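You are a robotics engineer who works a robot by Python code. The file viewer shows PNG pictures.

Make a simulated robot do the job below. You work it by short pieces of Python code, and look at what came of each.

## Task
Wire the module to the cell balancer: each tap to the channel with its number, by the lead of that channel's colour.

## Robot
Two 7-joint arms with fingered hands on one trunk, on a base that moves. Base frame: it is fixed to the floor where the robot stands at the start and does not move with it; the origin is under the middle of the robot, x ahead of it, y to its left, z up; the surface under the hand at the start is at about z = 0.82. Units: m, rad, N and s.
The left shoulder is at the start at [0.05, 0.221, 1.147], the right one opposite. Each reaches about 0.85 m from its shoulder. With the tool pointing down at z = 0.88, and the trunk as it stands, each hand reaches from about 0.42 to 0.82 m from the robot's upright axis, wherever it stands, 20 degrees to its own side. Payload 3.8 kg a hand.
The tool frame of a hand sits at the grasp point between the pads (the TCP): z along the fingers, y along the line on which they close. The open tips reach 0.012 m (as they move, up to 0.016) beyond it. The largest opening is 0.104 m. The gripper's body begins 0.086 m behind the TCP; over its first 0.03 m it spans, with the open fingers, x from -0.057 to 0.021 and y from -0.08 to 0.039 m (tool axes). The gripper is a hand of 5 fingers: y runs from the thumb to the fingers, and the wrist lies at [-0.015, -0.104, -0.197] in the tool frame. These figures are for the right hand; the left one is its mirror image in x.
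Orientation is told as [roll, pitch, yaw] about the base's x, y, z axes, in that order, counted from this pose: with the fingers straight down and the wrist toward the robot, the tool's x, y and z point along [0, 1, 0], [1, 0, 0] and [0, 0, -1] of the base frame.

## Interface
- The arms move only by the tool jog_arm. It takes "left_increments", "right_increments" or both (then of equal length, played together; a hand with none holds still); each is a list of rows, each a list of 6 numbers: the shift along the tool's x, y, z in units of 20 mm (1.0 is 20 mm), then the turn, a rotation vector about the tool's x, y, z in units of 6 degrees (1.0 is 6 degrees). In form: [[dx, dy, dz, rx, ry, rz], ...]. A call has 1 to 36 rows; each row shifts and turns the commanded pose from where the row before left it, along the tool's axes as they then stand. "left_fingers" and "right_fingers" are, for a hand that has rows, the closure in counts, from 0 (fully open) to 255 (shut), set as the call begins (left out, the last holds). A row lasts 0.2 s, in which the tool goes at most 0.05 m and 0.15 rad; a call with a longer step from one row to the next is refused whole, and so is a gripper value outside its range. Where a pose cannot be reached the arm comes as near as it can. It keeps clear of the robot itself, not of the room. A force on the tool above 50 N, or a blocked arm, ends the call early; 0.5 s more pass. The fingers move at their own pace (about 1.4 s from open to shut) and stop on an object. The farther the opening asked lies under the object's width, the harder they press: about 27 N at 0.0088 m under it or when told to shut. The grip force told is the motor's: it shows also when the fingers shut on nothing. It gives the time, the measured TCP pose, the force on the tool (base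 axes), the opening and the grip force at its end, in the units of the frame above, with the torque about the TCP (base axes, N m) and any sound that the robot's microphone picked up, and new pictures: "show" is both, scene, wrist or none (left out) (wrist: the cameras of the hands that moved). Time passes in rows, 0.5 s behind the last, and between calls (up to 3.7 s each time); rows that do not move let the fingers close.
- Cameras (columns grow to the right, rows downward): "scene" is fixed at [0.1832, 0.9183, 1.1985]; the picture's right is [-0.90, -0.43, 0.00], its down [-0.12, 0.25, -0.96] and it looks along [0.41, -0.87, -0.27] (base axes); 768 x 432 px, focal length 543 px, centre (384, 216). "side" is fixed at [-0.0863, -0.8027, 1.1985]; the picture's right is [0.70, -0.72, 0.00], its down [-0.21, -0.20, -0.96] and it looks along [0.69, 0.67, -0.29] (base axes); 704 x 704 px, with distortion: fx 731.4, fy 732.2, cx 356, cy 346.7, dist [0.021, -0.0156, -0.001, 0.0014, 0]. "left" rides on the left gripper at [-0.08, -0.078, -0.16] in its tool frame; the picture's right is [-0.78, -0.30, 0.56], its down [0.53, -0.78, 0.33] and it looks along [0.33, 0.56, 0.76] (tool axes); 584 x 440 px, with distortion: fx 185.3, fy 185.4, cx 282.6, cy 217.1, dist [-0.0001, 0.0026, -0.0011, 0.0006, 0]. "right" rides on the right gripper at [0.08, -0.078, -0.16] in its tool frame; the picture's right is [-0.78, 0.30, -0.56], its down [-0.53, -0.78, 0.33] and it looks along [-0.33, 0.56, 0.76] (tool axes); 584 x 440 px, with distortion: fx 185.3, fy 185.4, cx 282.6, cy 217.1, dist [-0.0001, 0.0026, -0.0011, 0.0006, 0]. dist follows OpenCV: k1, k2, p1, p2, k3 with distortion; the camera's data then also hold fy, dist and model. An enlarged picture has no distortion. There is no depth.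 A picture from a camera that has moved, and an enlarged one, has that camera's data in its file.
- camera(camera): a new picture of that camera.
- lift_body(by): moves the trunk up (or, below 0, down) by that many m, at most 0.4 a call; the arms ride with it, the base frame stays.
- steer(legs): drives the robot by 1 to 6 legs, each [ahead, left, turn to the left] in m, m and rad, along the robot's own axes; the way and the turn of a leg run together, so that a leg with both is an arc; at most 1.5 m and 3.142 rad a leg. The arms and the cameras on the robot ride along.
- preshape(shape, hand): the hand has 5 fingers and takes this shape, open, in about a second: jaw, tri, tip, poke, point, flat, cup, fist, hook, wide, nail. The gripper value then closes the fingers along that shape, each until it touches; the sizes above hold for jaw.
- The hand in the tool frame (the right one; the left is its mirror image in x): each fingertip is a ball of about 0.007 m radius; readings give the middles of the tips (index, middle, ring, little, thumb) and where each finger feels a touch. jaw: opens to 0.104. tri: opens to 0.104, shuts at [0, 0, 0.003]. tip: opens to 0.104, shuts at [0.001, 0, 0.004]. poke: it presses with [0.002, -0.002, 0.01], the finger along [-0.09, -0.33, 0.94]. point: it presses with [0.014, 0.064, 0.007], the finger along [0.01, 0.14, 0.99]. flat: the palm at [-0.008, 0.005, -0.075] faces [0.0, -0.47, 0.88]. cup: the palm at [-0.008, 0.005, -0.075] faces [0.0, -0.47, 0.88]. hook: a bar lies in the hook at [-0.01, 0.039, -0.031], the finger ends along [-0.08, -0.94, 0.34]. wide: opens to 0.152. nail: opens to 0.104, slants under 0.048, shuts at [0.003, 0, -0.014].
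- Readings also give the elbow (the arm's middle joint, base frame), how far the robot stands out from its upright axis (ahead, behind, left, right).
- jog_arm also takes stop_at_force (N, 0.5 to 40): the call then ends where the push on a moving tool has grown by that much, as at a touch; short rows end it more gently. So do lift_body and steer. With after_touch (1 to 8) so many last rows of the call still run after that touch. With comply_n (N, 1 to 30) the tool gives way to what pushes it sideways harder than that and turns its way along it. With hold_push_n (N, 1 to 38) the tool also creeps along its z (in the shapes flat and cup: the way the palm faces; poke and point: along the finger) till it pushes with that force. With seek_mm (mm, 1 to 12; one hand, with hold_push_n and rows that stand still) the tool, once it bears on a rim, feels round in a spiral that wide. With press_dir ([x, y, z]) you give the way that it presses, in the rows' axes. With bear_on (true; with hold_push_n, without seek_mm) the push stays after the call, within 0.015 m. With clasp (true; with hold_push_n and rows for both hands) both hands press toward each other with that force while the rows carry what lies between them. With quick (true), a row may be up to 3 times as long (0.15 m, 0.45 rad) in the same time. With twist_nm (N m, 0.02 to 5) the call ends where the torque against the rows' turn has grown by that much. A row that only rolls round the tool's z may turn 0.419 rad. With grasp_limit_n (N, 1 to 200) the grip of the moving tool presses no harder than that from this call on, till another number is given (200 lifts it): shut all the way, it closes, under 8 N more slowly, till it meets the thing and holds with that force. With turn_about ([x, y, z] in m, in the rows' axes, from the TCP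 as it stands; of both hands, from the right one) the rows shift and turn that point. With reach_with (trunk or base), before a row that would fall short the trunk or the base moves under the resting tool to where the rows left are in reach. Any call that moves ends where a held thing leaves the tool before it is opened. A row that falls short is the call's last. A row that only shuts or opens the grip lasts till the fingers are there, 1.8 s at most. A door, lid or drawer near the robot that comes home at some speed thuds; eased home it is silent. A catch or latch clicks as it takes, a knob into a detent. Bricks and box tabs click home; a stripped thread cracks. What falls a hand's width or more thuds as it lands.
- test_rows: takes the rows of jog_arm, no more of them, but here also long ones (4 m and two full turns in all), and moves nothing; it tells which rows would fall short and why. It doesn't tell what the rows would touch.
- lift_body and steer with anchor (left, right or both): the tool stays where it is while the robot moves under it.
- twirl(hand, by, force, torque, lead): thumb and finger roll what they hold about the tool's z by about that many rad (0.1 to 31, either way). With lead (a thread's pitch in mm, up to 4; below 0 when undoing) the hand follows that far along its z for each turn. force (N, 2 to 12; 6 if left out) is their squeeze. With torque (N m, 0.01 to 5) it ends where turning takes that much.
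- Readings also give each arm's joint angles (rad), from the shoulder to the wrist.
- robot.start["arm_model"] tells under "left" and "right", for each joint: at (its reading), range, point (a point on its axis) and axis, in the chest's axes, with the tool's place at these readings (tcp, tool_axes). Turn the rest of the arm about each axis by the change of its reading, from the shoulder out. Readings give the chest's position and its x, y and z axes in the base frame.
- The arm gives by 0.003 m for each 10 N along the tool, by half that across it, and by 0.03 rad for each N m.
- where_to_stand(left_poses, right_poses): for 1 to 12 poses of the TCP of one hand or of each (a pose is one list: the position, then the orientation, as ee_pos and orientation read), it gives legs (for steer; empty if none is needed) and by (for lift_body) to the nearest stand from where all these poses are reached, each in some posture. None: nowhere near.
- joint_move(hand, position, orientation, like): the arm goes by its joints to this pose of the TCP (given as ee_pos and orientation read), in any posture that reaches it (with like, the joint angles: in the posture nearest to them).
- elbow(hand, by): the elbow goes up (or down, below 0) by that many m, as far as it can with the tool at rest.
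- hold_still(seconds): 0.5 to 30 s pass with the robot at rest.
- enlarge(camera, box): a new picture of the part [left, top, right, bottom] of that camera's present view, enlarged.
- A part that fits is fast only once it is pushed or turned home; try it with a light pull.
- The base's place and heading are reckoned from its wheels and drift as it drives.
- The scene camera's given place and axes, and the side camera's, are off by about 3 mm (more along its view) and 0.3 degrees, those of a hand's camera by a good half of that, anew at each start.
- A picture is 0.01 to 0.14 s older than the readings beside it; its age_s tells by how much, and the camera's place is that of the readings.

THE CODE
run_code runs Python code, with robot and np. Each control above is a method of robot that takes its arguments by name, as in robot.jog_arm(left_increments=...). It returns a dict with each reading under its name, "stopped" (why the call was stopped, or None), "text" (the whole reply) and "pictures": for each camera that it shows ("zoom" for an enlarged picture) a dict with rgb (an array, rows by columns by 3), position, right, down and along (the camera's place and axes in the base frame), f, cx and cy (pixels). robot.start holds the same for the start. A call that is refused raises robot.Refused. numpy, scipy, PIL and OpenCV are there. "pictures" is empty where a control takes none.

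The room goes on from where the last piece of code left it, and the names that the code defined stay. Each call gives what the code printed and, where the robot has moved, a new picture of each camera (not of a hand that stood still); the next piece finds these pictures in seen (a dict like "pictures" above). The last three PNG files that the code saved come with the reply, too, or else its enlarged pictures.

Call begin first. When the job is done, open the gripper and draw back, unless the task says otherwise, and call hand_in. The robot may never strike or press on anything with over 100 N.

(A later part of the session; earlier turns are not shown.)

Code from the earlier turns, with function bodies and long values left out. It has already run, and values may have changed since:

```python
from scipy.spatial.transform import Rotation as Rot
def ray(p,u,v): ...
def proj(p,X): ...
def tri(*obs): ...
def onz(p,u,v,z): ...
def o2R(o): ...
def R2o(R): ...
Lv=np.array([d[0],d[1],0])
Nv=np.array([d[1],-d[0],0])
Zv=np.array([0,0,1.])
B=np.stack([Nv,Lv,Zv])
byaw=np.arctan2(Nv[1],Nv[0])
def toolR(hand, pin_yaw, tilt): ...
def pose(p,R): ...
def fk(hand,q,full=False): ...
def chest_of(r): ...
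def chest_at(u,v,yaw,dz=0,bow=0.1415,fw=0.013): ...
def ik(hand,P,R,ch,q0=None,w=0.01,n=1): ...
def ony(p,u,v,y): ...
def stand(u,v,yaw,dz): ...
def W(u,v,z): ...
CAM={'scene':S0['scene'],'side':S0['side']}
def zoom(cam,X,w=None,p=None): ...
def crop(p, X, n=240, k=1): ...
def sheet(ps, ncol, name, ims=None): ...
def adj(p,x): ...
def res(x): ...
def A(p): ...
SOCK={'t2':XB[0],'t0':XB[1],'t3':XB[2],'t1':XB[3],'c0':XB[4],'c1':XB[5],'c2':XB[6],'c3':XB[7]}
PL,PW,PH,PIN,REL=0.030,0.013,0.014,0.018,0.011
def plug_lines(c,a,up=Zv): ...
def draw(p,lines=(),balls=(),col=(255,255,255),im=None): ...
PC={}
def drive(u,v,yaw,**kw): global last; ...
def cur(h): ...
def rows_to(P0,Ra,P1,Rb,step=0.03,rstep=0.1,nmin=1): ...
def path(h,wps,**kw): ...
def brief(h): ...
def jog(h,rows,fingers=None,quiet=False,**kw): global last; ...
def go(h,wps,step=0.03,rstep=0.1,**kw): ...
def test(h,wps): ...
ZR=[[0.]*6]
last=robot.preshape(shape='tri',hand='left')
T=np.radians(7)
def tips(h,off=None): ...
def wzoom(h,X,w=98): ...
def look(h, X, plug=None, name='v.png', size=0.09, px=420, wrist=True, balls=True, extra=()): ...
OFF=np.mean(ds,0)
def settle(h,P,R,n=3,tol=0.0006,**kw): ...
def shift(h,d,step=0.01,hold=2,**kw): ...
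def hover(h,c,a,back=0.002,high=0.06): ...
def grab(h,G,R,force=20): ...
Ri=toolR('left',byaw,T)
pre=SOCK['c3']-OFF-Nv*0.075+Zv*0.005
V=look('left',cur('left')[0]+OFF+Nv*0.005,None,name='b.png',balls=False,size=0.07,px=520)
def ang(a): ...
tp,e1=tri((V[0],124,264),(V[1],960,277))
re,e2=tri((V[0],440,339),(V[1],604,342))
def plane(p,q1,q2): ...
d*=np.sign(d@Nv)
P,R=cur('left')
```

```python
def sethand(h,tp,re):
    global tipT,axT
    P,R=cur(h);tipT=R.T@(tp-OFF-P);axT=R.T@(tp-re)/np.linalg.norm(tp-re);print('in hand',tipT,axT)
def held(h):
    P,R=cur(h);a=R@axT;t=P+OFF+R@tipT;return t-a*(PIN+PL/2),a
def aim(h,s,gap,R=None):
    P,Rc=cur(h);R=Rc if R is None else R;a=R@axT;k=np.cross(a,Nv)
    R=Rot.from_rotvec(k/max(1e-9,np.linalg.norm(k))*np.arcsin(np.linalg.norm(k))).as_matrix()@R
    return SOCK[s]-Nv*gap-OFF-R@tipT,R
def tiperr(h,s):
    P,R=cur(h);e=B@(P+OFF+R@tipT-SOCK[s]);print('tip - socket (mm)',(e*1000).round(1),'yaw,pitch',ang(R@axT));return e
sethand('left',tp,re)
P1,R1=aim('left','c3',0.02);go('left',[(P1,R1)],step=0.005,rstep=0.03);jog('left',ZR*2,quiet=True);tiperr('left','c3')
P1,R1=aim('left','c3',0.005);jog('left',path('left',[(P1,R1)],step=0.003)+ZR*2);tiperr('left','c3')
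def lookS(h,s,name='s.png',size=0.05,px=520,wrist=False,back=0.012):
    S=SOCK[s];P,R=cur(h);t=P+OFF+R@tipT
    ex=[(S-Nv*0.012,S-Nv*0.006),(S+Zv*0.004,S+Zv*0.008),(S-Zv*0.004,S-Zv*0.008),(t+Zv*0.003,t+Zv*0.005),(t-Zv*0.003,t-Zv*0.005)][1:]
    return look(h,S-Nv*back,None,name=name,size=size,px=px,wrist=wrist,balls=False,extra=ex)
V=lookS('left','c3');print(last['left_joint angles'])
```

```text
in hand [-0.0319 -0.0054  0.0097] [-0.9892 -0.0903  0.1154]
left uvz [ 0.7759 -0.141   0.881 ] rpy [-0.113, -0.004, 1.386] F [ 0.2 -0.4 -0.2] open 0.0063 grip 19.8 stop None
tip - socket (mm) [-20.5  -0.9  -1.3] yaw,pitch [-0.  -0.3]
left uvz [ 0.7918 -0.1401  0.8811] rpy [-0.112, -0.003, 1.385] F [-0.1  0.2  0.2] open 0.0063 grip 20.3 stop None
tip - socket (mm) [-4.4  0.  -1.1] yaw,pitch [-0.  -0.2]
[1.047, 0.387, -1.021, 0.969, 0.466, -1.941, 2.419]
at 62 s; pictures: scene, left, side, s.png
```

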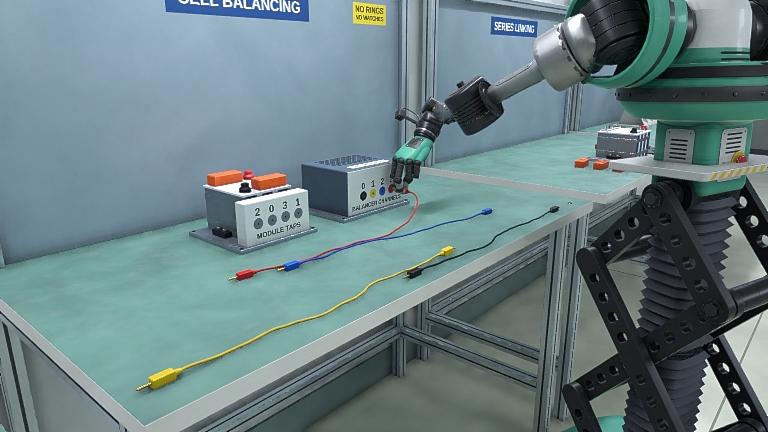

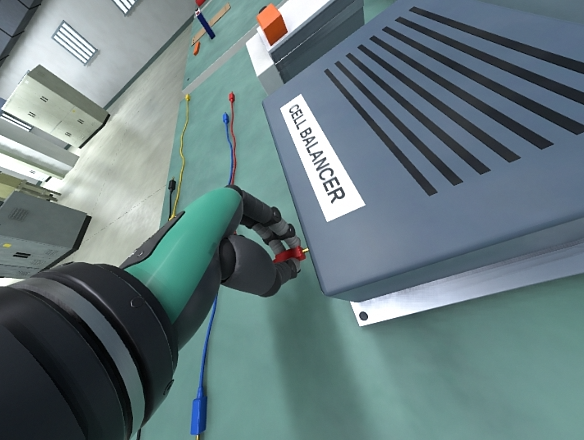

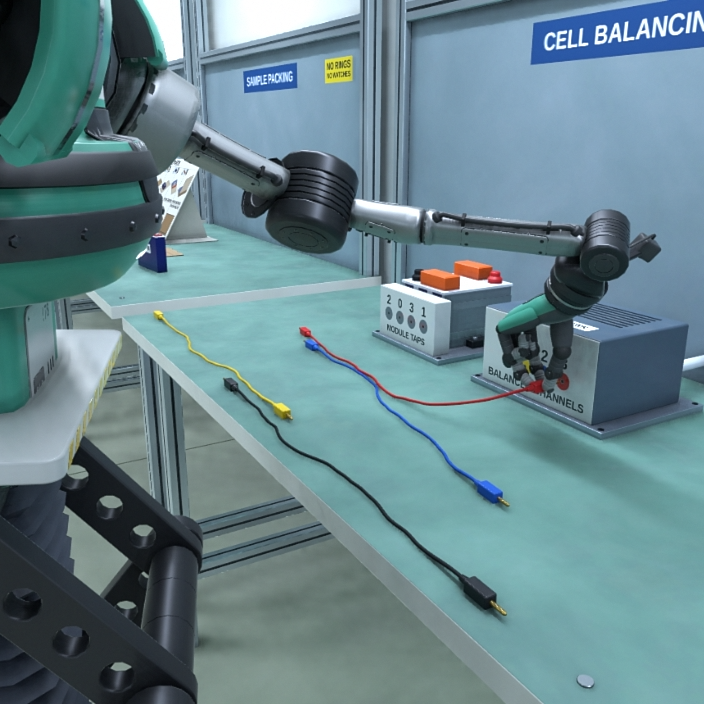

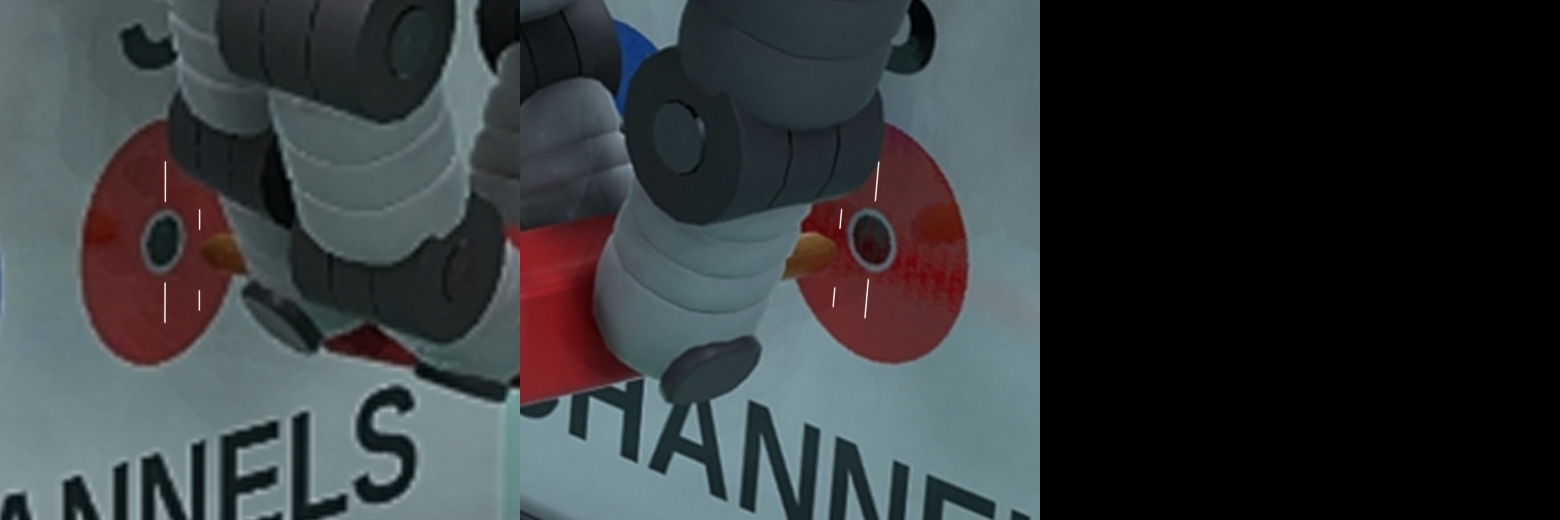

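```python
def relerr(tipuv,sockuv):
    t,e1=tri((V[0],*tipuv[0]),(V[1],*tipuv[1]));s,e2=tri((V[0],*sockuv[0]),(V[1],*sockuv[1]))
    e=B@(t-s);print('seen tip - socket (mm)',(e*1000).round(1),e1,e2);return e
e=relerr([(202,249),(835,246)],[(162,241),(872,240)])
Pst,_=cur('left')
def push(h,dist,f,step=0.001,side=(0,0)):
    P,R=cur(h);rows=[]
    if any(side):rows+=rows_to(P,R,P+Lv*side[0]+Zv*side[1],R)
    rows+=rows_to(P,R,P+Nv*dist,R,step=step)
    jog(h,rows,stop_at_force=f);print('moved (mm)',(B@(cur(h)[0]-Pst)*1000).round(1),[l for l in last['text'].split('\n') if 'sound' in l or 'heard' in l or 'click' in l])
push('left',0.010,5,side=(-e[1],-e[2]))
V=lookS('left','c3')
```

```text
seen tip - socket (mm) [-5.  -0.   0.1] [0.0001, 0.0001] [0.0001, 0.0001]
left uvz [ 0.801  -0.1397  0.8822] rpy [-0.112, -0.004, 1.385] F [-1.  -0.4 -0.4] open 0.0054 grip 20.6 stop None
moved (mm) [9.1 0.4 1.1] []
at 65 s; pictures: scene, left, side, s.png
```

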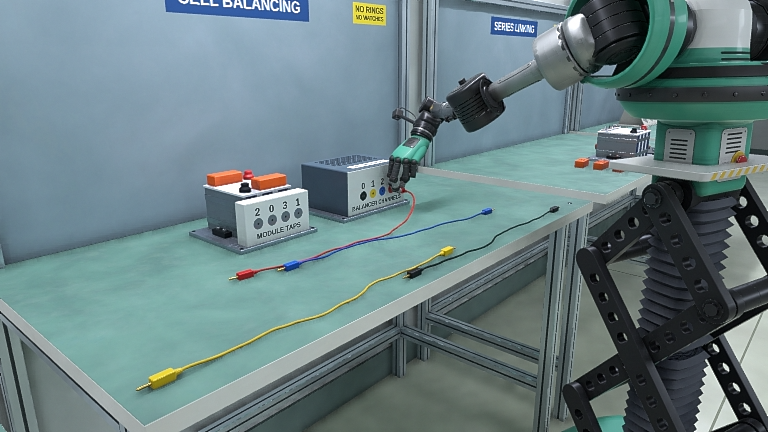

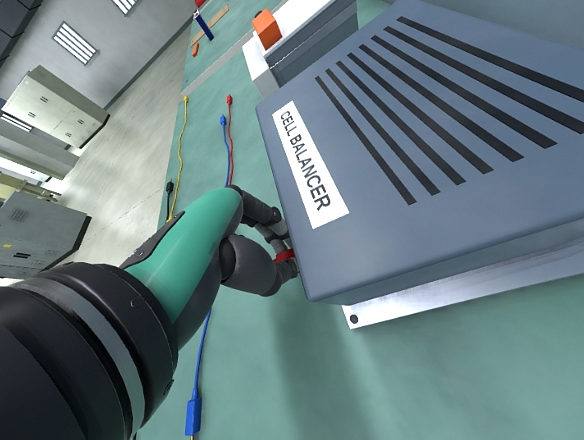

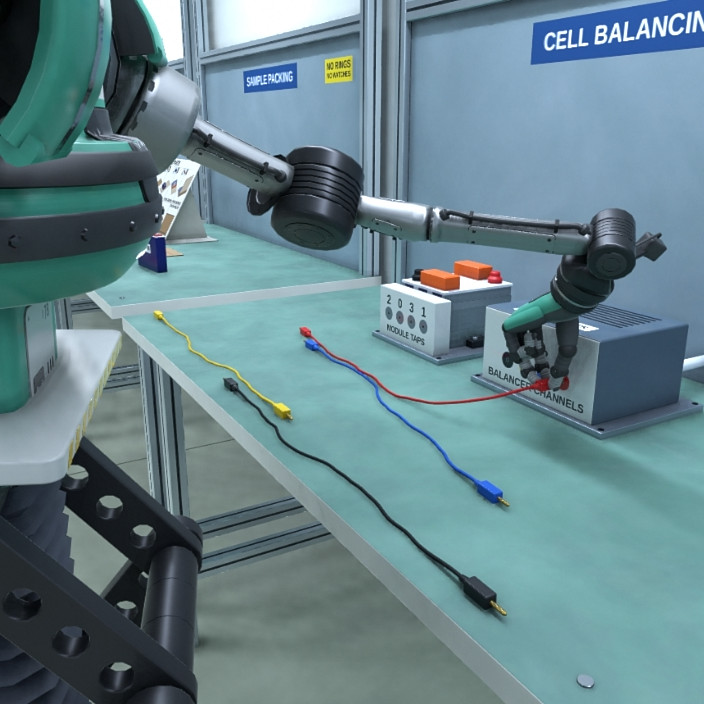

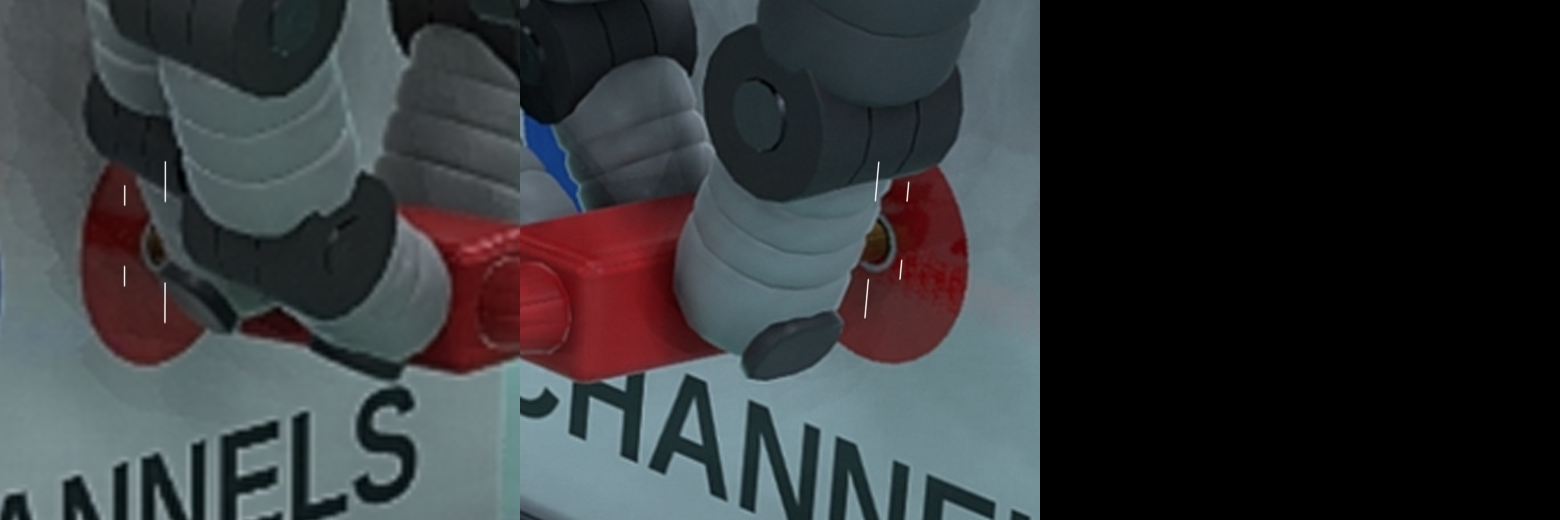

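```python
push('left',0.008,10,side=(0,-0.0005));print(last.get('left_touch'))
if not last['stopped']:
    push('left',0.010,12);print(last.get('left_touch'))
print(last['text'])
V=lookS('left','c3',size=0.07,back=0.02)
```

```text
left uvz [ 0.8089 -0.1417  0.8826] rpy [-0.112, -0.004, 1.385] F [-3.6 -0.3  1.3] open 0.0055 grip 20.4 stop None
moved (mm) [17.1 -1.6  1.5] []
[[-0.0108, 0.0042, 0.0033], [0.0089, 0.0051, 0.0038], None, None, [-0.0014, -0.0096, 0.0031]]
left uvz [ 0.8153 -0.1393  0.8811] rpy [-0.118, -0.008, 1.387] F [-11.7   1.6   0.4] open 0.0055 grip 20.2 stop None
moved (mm) [23.5  0.8  0. ] ['heard: snap']
[[-0.0104, 0.0037, 0.0037], [0.0083, 0.0052, 0.0036], None, None, [-0.0003, -0.0082, 0.0025]]
clock: 69.6
left_ee_pos: [0.7466, -0.3559, 0.8811]
left_orientation: [-0.118, -0.008, 1.387]
left_wrist_force: [-10.8, 4.7, 0.4]
left_torque: [0.06, -0.01, 0.07]
left_opening: 0.0055
left_grip_force: 20.2
left_shape: tri
left_fingertips: [[-0.0102, 0.0079, 0.0047], [0.0077, 0.01, 0.0041], [0.0252, -0.0052, -0.0659], [0.0363, -0.006, -0.0714], [-0.0007, -0.0117, 0.0032]]
left_touch: [[-0.0104, 0.0037, 0.0037], [0.0083, 0.0052, 0.0036], -, -, [-0.0003, -0.0082, 0.0025]]
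left_joint angles: [1.119, 0.297, -1.028, 0.742, 0.44, -1.848, 2.349]
left_elbow: [0.4866, -0.203, 1.1277]
right_ee_pos: [0.2469, -0.7279, 1.2092]
right_orientation: [0.004, -0.003, -0.621]
right_wrist_force: [-0.1, -0.4, 0.5]
right_torque: [-0.03, -0.03, 0.04]
right_opening: 0.0165
right_grip_force: 0.0
right_shape: tri
right_fingertips: [[0.0092, 0.0153, 0.0033], [-0.0086, 0.0161, 0.0039], [-0.0248, -0.0068, -0.0567], [-0.0372, -0.0077, -0.0631], [-0.0001, -0.0159, 0.003]]
right_joint angles: [0.244, 1.874, 0.237, 2.26, 1.642, -1.22, 0.782]
right_elbow: [-0.1688, -0.689, 1.3489]
left joints allow a turn about the tool's z of: [2.443, -0.175]
trunk travel left (down, up): [-0.325, 0.131]
robot x, y, heading: [0.0913, -0.2648, -0.623]
stands out: [0.647, 0.324, 0.357, 0.576]
chest position: [0.0789, -0.2562, 1.2539]
chest axes: [[0.8111, -0.5831, -0.0458], [0.5838, 0.8119, 0.0008], [0.0368, -0.0274, 0.9989]]
heard: snap
at 70 s; pictures: scene, left, side, s.png
```

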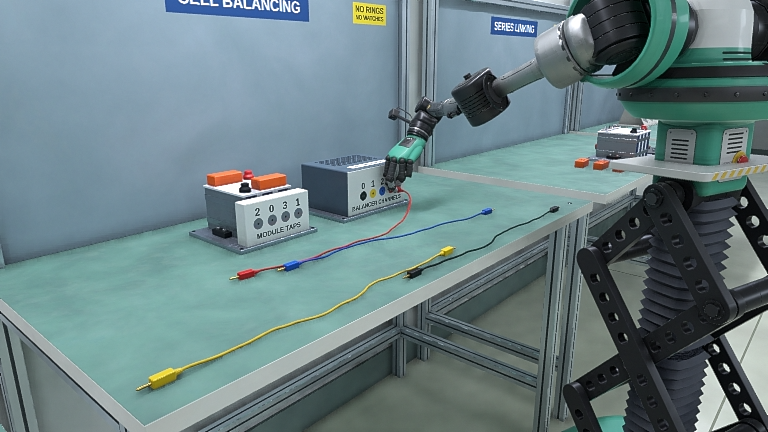

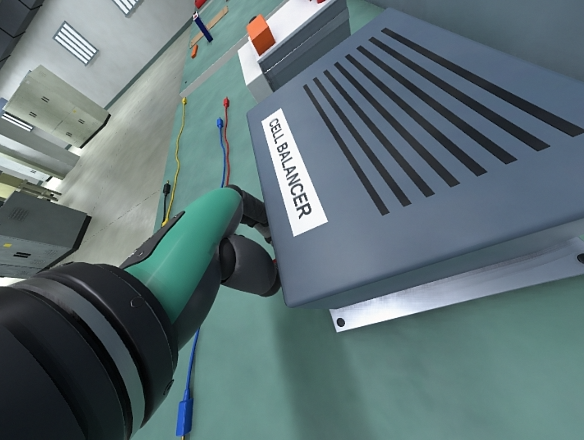

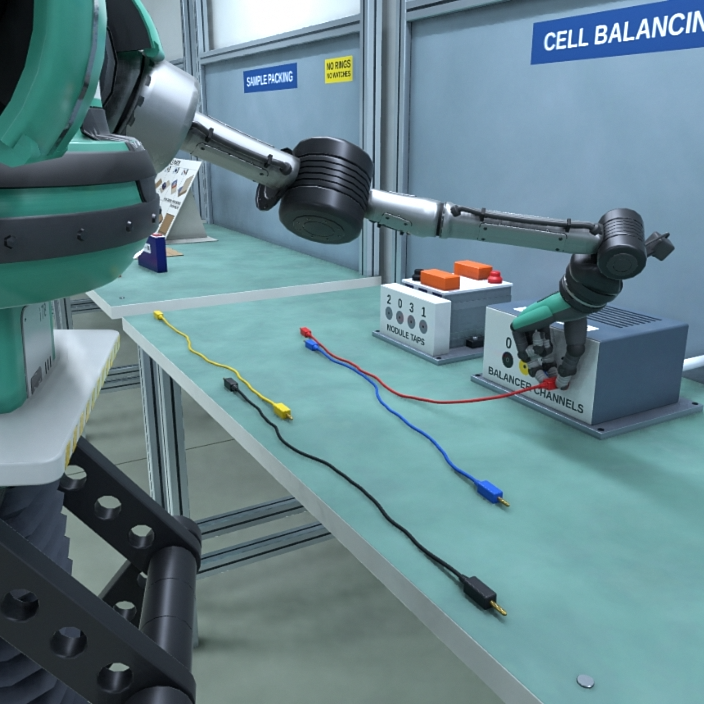

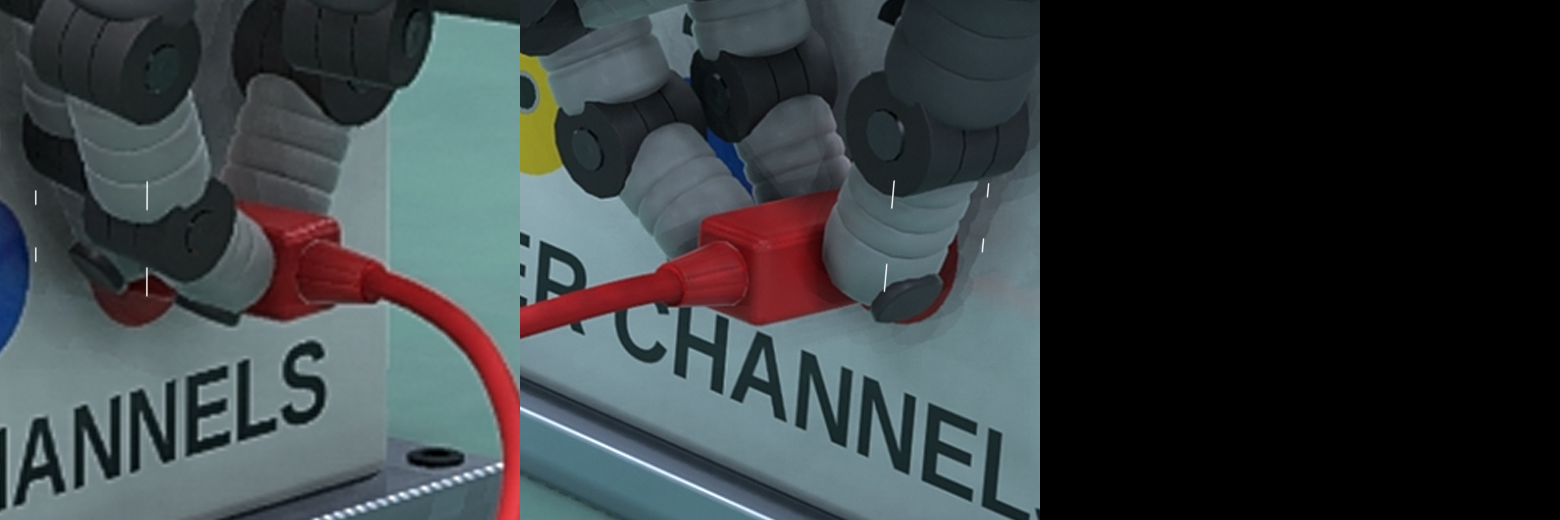

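```python
re,e2=tri((V[0],377,281),(V[1],668,285));print(B@(re-SOCK['c3'])*1000,e2)
def unload(h,target=0.0,n=4):
    for i in range(n):
        jog(h,ZR*3,quiet=True);F=np.array(last[h+'_mean force'])
        d=(F-Nv*target)*0.00022;d=np.clip(d,-0.0025,0.0025)
        print('F',(B@F).round(1),'moved',(B@(cur(h)[0]-Pst)*1000).round(1))
        if abs(F@Nv-target)<0.7 or i==n-1:break
        shift(h,d,hold=0,quiet=True)
unload('left',0,n=4)
```

```text
[-40.2062  -0.0197   0.1423] [0.0001, 0.0001]
F [-11.1   0.    0.7] moved [25.3 -1.3  0.2]
F [-3.3 -1.4  0.2] moved [23.9 -2.3  2.2]
F [-3.3 -0.9  0.3] moved [23.7 -2.5  0.8]
F [-3.9 -1.1  0. ] moved [23.4 -2.5  0.8]
at 74 s; pictures: scene, side
```

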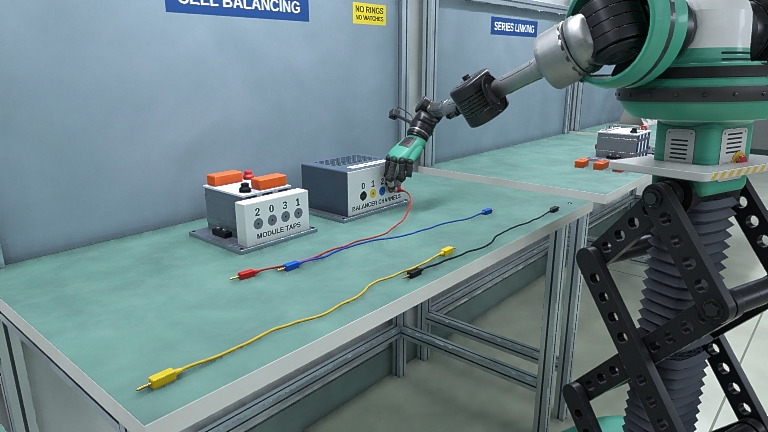

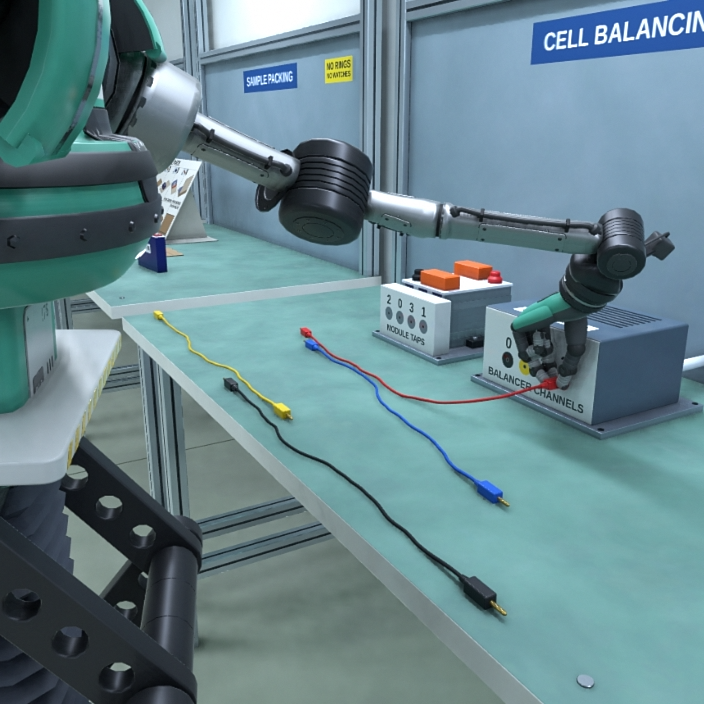

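```python
def heard():return [l for l in last['text'].split('\n') if l.startswith('heard')]
shift('left',-Nv*0.004,step=0.0005,hold=0,stop_at_force=5.5);print(heard())
jog('left',ZR*3);print(heard())
V=lookS('left','c3',size=0.07,back=0.02,name='a.png')
shift('left',Nv*0.005,step=0.0005,hold=0,stop_at_force=6);print(heard())
jog('left',ZR*3);print(heard())
```

```text
left uvz [ 0.8159 -0.1413  0.8823] rpy [-0.125, -0.003, 1.383] F [ 3.6 -1.9 -1.1] open 0.0048 grip 20.2 stop None
[]
left uvz [ 0.8159 -0.1413  0.8823] rpy [-0.125, -0.003, 1.383] F [ 4.  -1.9 -1.8] open 0.0048 grip 20.1 stop None
[]
left uvz [ 0.8156 -0.1422  0.8809] rpy [-0.123, -0.004, 1.385] F [-3.1 -0.5  0.7] open 0.0052 grip 20.0 stop stopped in row 11 (left hand): the force on the tool changed by as much as was asked; the commanded pose now lies on the row's line, as far along as the tool got
[]
left uvz [ 0.8157 -0.1422  0.8811] rpy [-0.121, -0.005, 1.383] F [-2.4 -0.9 -0.8] open 0.0052 grip 20.0 stop None
[]
at 80 s; pictures: scene, side, a.png
```

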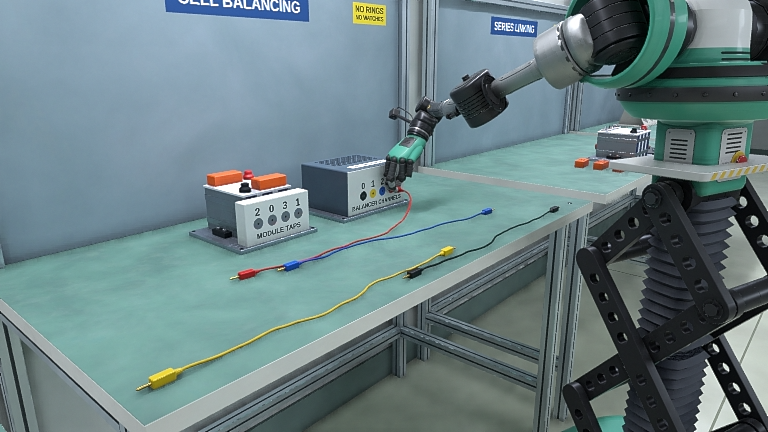

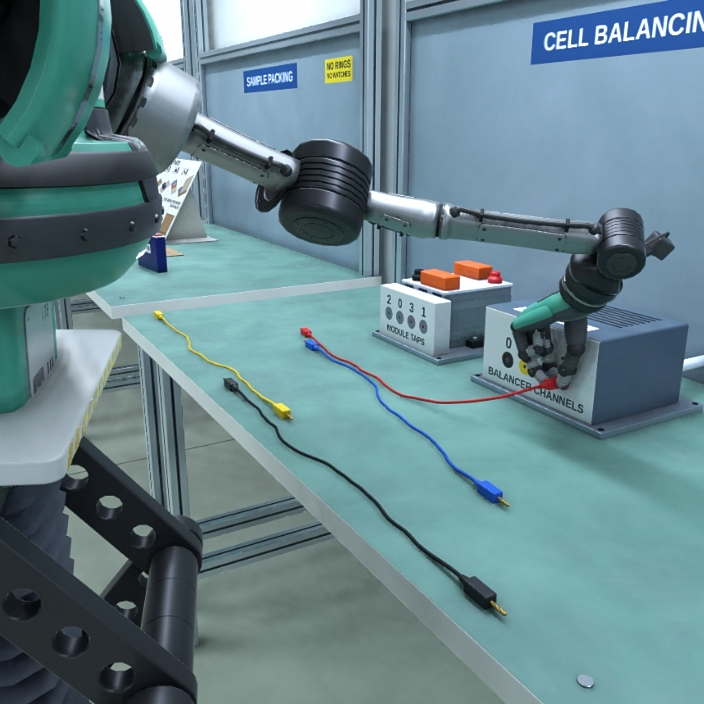

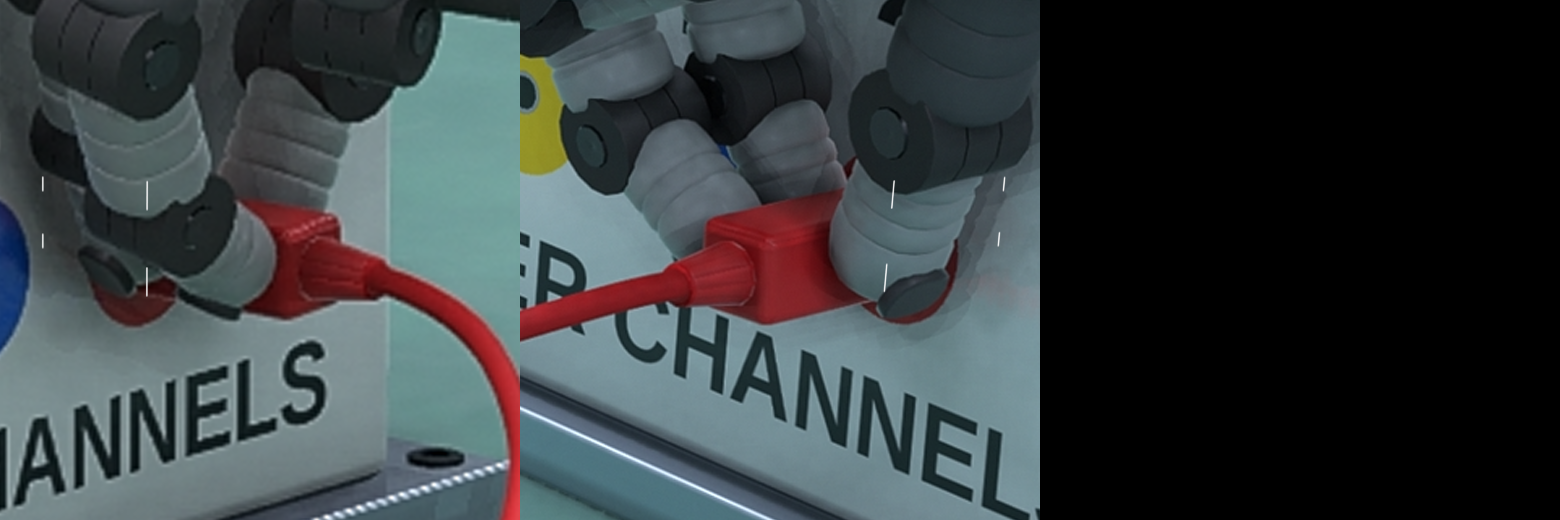

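```python
def release(h,f=205):
    shift(h,-Nv*0.001,hold=0,quiet=True)
    jog(h,ZR*4,fingers=f);print(heard())
    shift(h,-Nv*0.003+Zv*0.004,hold=0,quiet=True)
    shift(h,-Nv*0.012+Zv*0.04,step=0.006,hold=0,stop_at_force=4);print(heard())
    shift(h,-Nv*0.04+Zv*0.04,step=0.015,hold=0)
release('left')
def both(Xs,name,size=0.1,px=400,plugs=None):
    ps=[];ims=[]
    for cam in CAM:
        for i,X in enumerate(Xs):
            p=A(zoom(cam,X));n=size*p['f']/((X-p['position'])@p['along']);p=crop(p,X,n,px/n);ps.append(p)
            ims.append(draw(p,plug_lines(*plugs[i]) if plugs and plugs[i] else []))
    return sheet(ps,len(Xs),name,ims)
V=both([SOCK['c3']-Nv*0.02,W(0.611,-0.258,0.828)],'v.png',size=0.09)
```

```text
left uvz [ 0.8156 -0.1422  0.881 ] rpy [-0.122, -0.005, 1.385] F [-0.7 -0.  -0.3] open 0.0209 grip 0.0 stop None
[]
left uvz [ 0.8004 -0.1404  0.9279] rpy [-0.122, -0.005, 1.385] F [-0.4 -0.6  0.4] open 0.0209 grip 0.1 stop None
[]
left uvz [ 0.7594 -0.1411  0.9681] rpy [-0.124, -0.005, 1.385] F [-0.1 -0.4  0.4] open 0.0209 grip 0.0 stop None
at 86 s; pictures: scene, left, side, v.png
```

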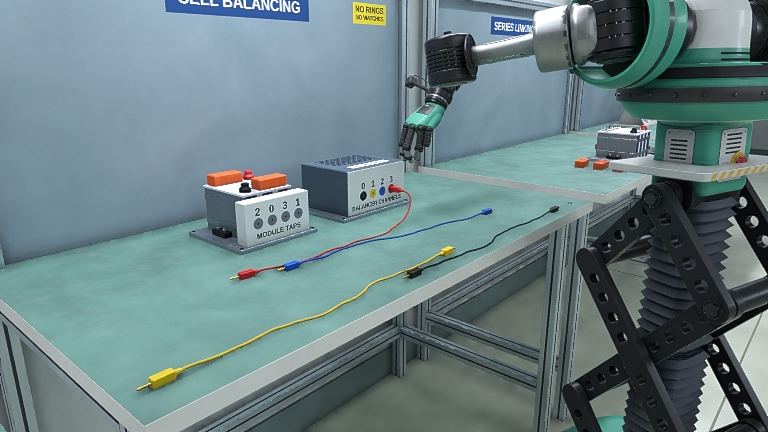

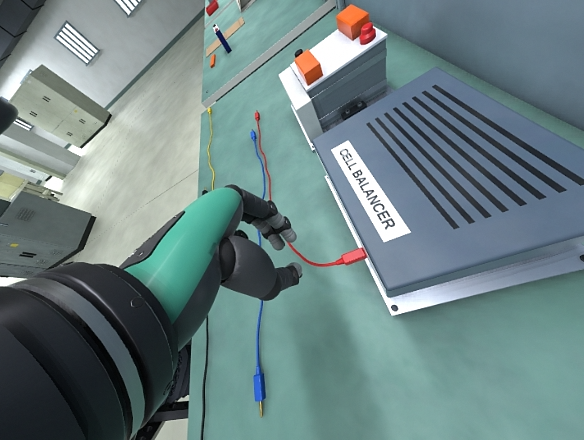

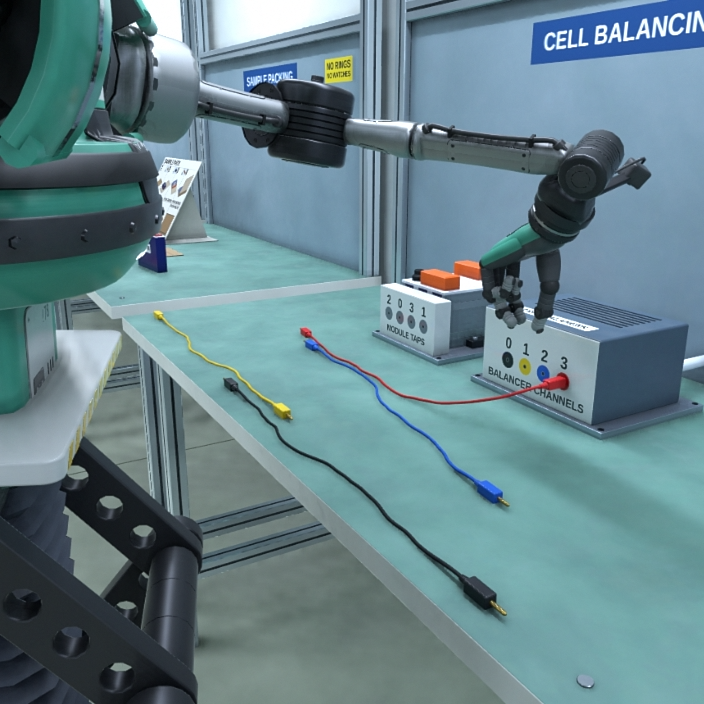

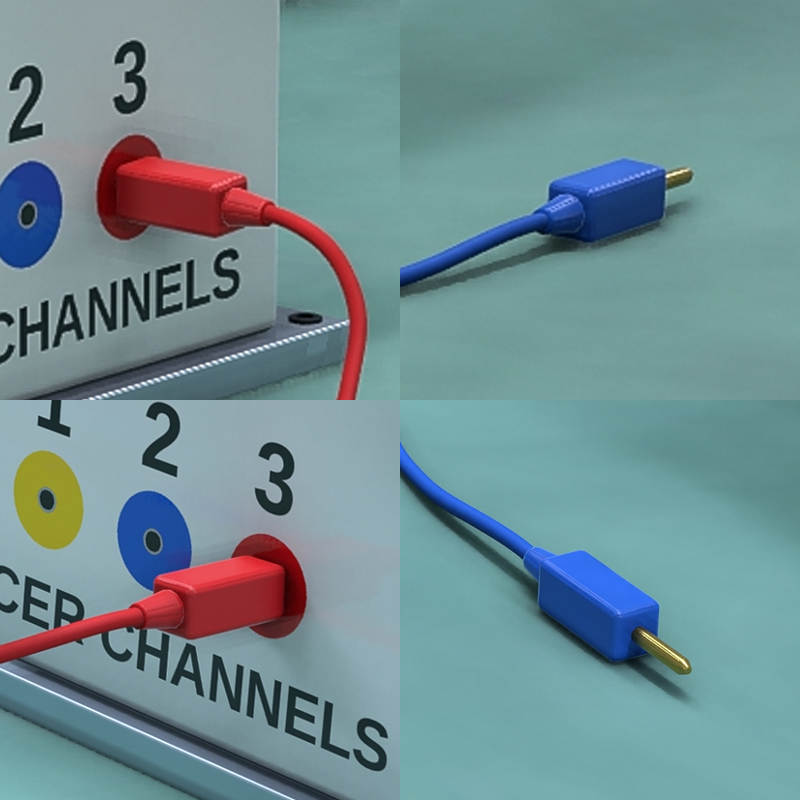

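```python
REL=0.0105
def plugfrom(pa,pb,tipuv,reluv,flat=True):
    tp,e1=tri((pa,*tipuv[0]),(pb,*tipuv[1]));re,e2=tri((pa,*reluv[0]),(pb,*reluv[1]))
    a=tp-re;print('tip',B@tp,e1,'rel',B@re,e2,'len',round(np.linalg.norm(a),4),'yaw,pitch',ang(a))
    if flat:a[2]=0
    a/=np.linalg.norm(a);c=((tp-a*(PIN+PL/2))+(re+a*(REL+PL/2)))/2
    return c,a,tp,re
c,a,_,_=plugfrom(V[1],V[3],[(692,174),(689,671)],[(543,220),(533,559)])
PC['blueR']=(c,a)
G,R=hover('left',c,a,back=0.003)
V=look('left',c+Zv*0.012,(c,a),name='a.png')
```

```text
tip [ 0.6072 -0.2922  0.8277] [0.0, 0.0] rel [ 0.6112 -0.2342  0.828 ] [0.0004, 0.0004] len 0.0581 yaw,pitch [-94.   -0.2]
left uvz [ 0.6078 -0.2613  0.8413] rpy [-0.129, 0.002, -0.346] F [ 0.1  0.4 -0. ] open 0.0215 grip 0.1 stop None
err [-0.0006  0.0004  0.0139]
at 93 s; pictures: scene, left, side, a.png
```

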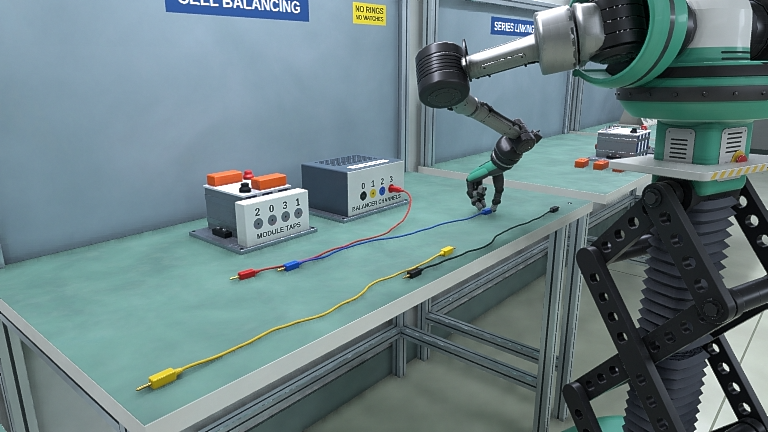

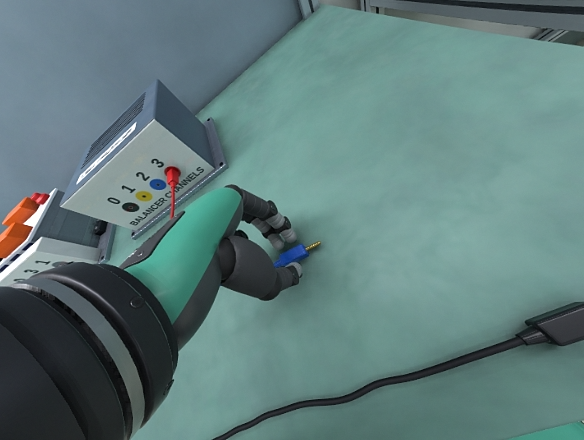

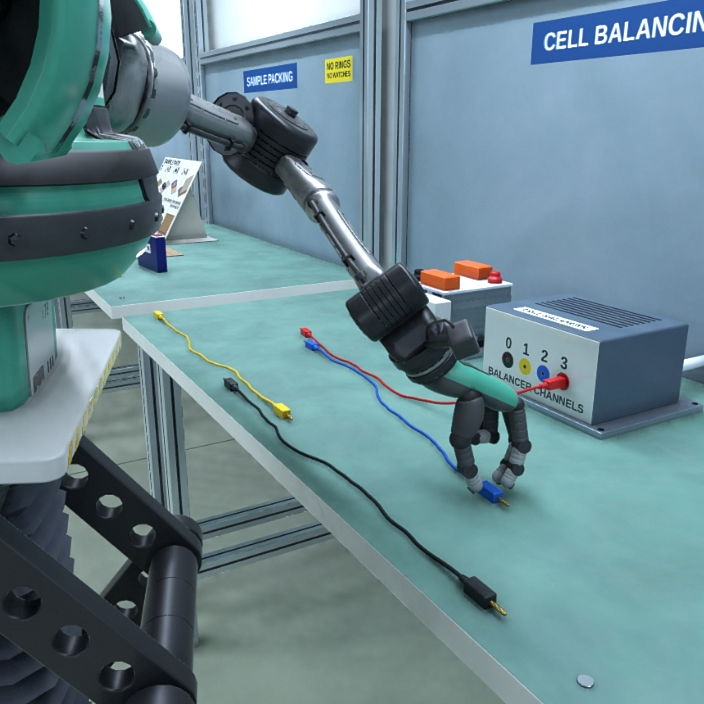

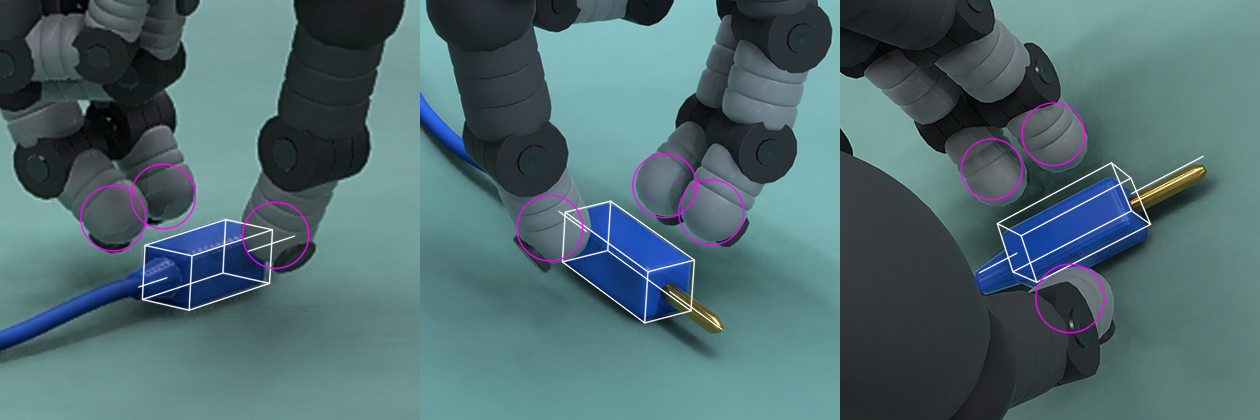

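```python
grab('left',cur('left')[0],R)
Ri=toolR('left',byaw+np.radians(5),T)
pre=SOCK['c2']-OFF-Nv*0.07+Zv*0.03
wps=[(cur('left')[0]+Zv*0.05,None),(pre-Nv*0.02+Zv*0.01,Ri),(pre,Ri)]
test('left',wps)
go('left',wps,step=0.012,rstep=0.08);jog('left',ZR*2)
print(last['left_joint angles'],last.get('left_touch'))
V=look('left',cur('left')[0]+OFF+Nv*0.005,None,name='b.png',balls=False,size=0.07,px=520)
```

```text
left uvz [ 0.6084 -0.2624  0.8336] rpy [-0.127, 0.002, -0.348] F [ 0.5 -0.8  1.3] open 0.021 grip 0.0 stop stopped in row 9 (left hand): the force on the tool changed by as much as was asked; the commanded pose now lies on the row's line, as far along as the tool got
[None, [0.0133, 0.0154, 0.0122], None, None, None] err [ 0.0006 -0.0011 -0.0077]
left uvz [ 0.6087 -0.2618  0.8328] rpy [-0.126, 0.001, -0.348] F [ 0.1 -0.   0.4] open 0.009 grip 19.7 stop None
left uvz [ 0.607  -0.262   0.8644] rpy [-0.126, -0.001, -0.348] F [-0.1  0.2 -0.2] open 0.0089 grip 19.7 stop None
[[-0.0081, 0.011, 0.0036], [0.0089, 0.0109, 0.0042], [0.0254, -0.0046, -0.0656], [0.0372, -0.0051, -0.071], [0.0003, -0.0108, 0.0021]] [[-0.0093, 0.0063, 0.0029], [0.0084, 0.0056, 0.0032], None, None, [0.0002, -0.0059, 0.0033]]
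every row is in reach
left fingertips at the last pose, as now bent (base frame): [[0.713, -0.299, 0.903], [0.697, -0.296, 0.901], [0.67, -0.306, 0.969], [0.657, -0.305, 0.972], [0.701, -0.319, 0.904]]
left uvz [ 0.7617 -0.1048  0.9054] rpy [-0.121, -0.004, 1.382] F [0.1 0.7 0.1] open 0.0089 grip 20.0 stop None
left uvz [ 0.7619 -0.1049  0.9057] rpy [-0.123, -0.003, 1.382] F [ 0.2  0.  -0.2] open 0.0089 grip 20.1 stop None
[1.314, 0.672, -1.552, 1.312, 0.988, -1.878, 2.688] [[-0.0076, 0.0062, 0.0033], [0.0074, 0.006, 0.003], None, None, [0.0003, -0.007, 0.0035]]
at 107 s; pictures: scene, left, side, b.png
```

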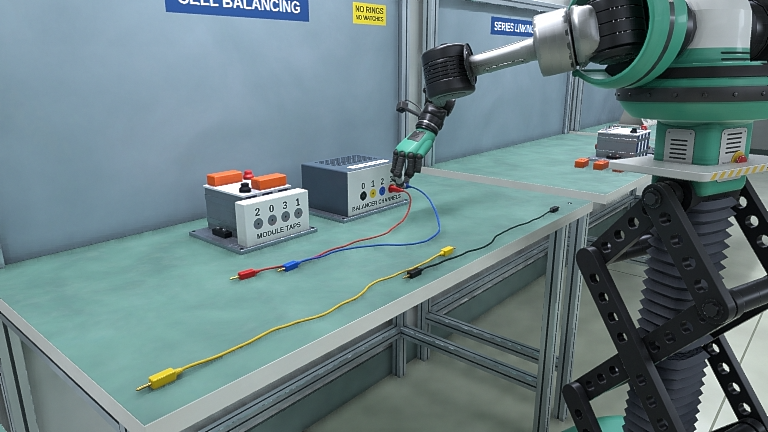

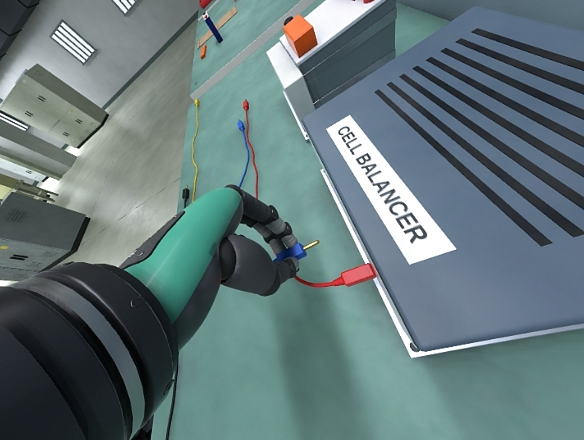

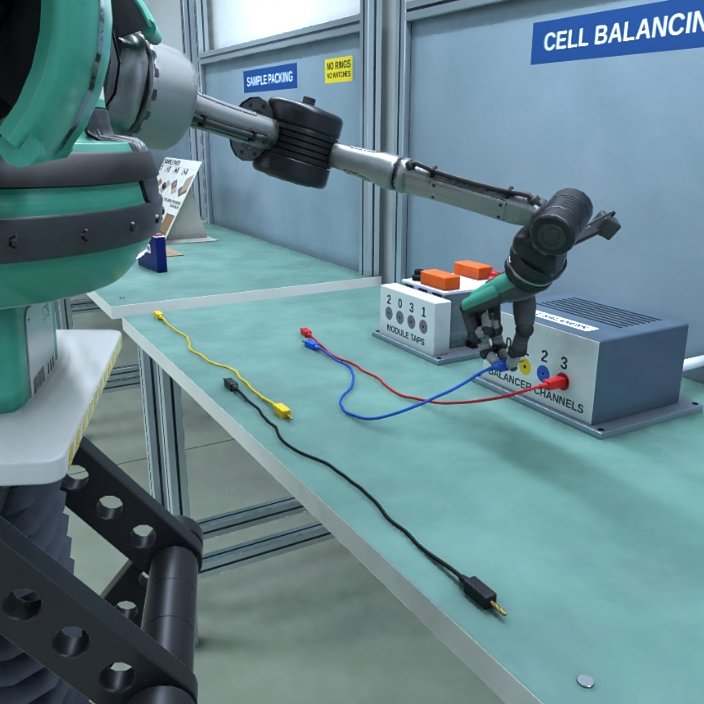

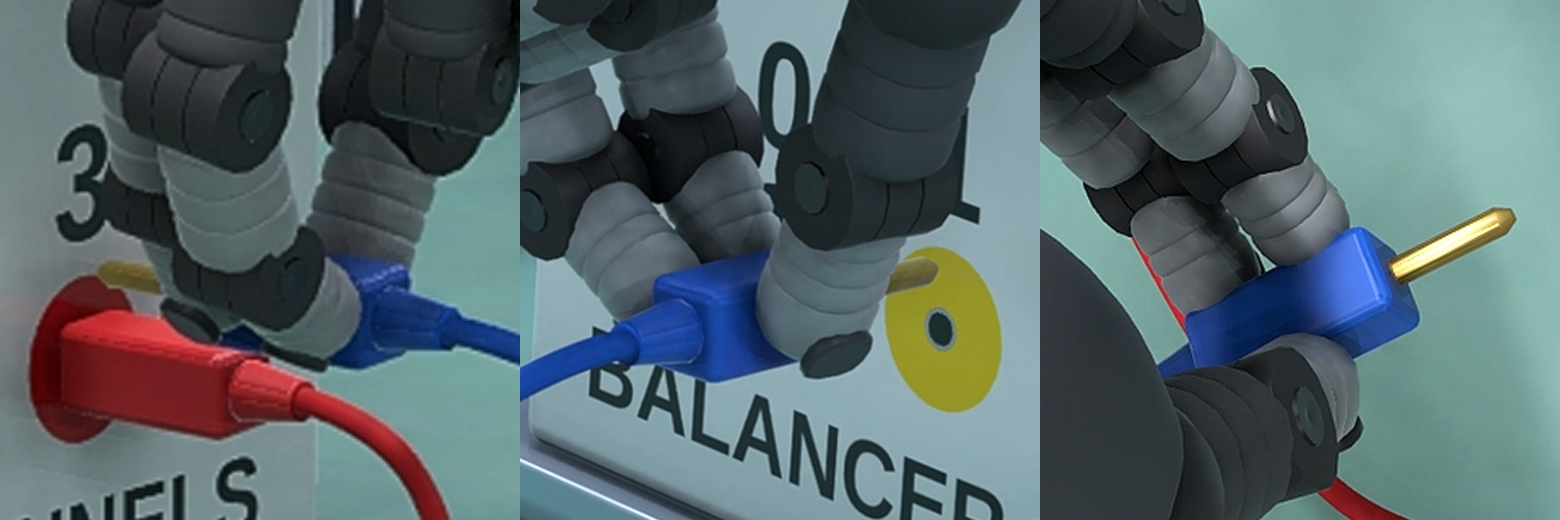

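```python
_,_,tp,re=plugfrom(V[0],V[1],[(98,269),(939,266)],[(450,329),(626,343)],flat=False)
sethand('left',tp,re)
def approach(h,s):
    P1,R1=aim(h,s,0.022);go(h,[(np.r_[P1[:2],cur(h)[0][2]],R1),(P1,R1)],step=0.005,rstep=0.03,quiet=True);jog(h,ZR*2);tiperr(h,s)
    P1,R1=aim(h,s,0.005);jog(h,path(h,[(P1,R1)],step=0.003)+ZR*2);tiperr(h,s)
    print(last[h+'_joint angles'])
approach('left','c2');V=lookS('left','c2')
```

```text
tip [ 0.7968 -0.0997  0.9008] [0.0, 0.0] rel [ 0.7387 -0.1034  0.9003] [0.0, 0.0] len 0.0583 yaw,pitch [3.7 0.5]
in hand [-0.0326 -0.003   0.0094] [-0.9932 -0.0219  0.1143]
left uvz [ 0.7711 -0.1034  0.8822] rpy [-0.118, -0.002, 1.319] F [ 0.1  0.  -0.4] open 0.008 grip 20.0 stop None
tip - socket (mm) [-24.7   0.8   0.7] yaw,pitch [0.1 0.2]
left uvz [ 0.7935 -0.1072  0.8811] rpy [-0.119, -0.003, 1.319] F [ 0.   0.  -0.4] open 0.0083 grip 19.7 stop None
tip - socket (mm) [-2.3 -2.9 -0.4] yaw,pitch [0.1 0.3]
[1.292, 0.588, -1.56, 1.119, 0.932, -1.768, 2.553]
at 112 s; pictures: scene, left, side, s.png
```

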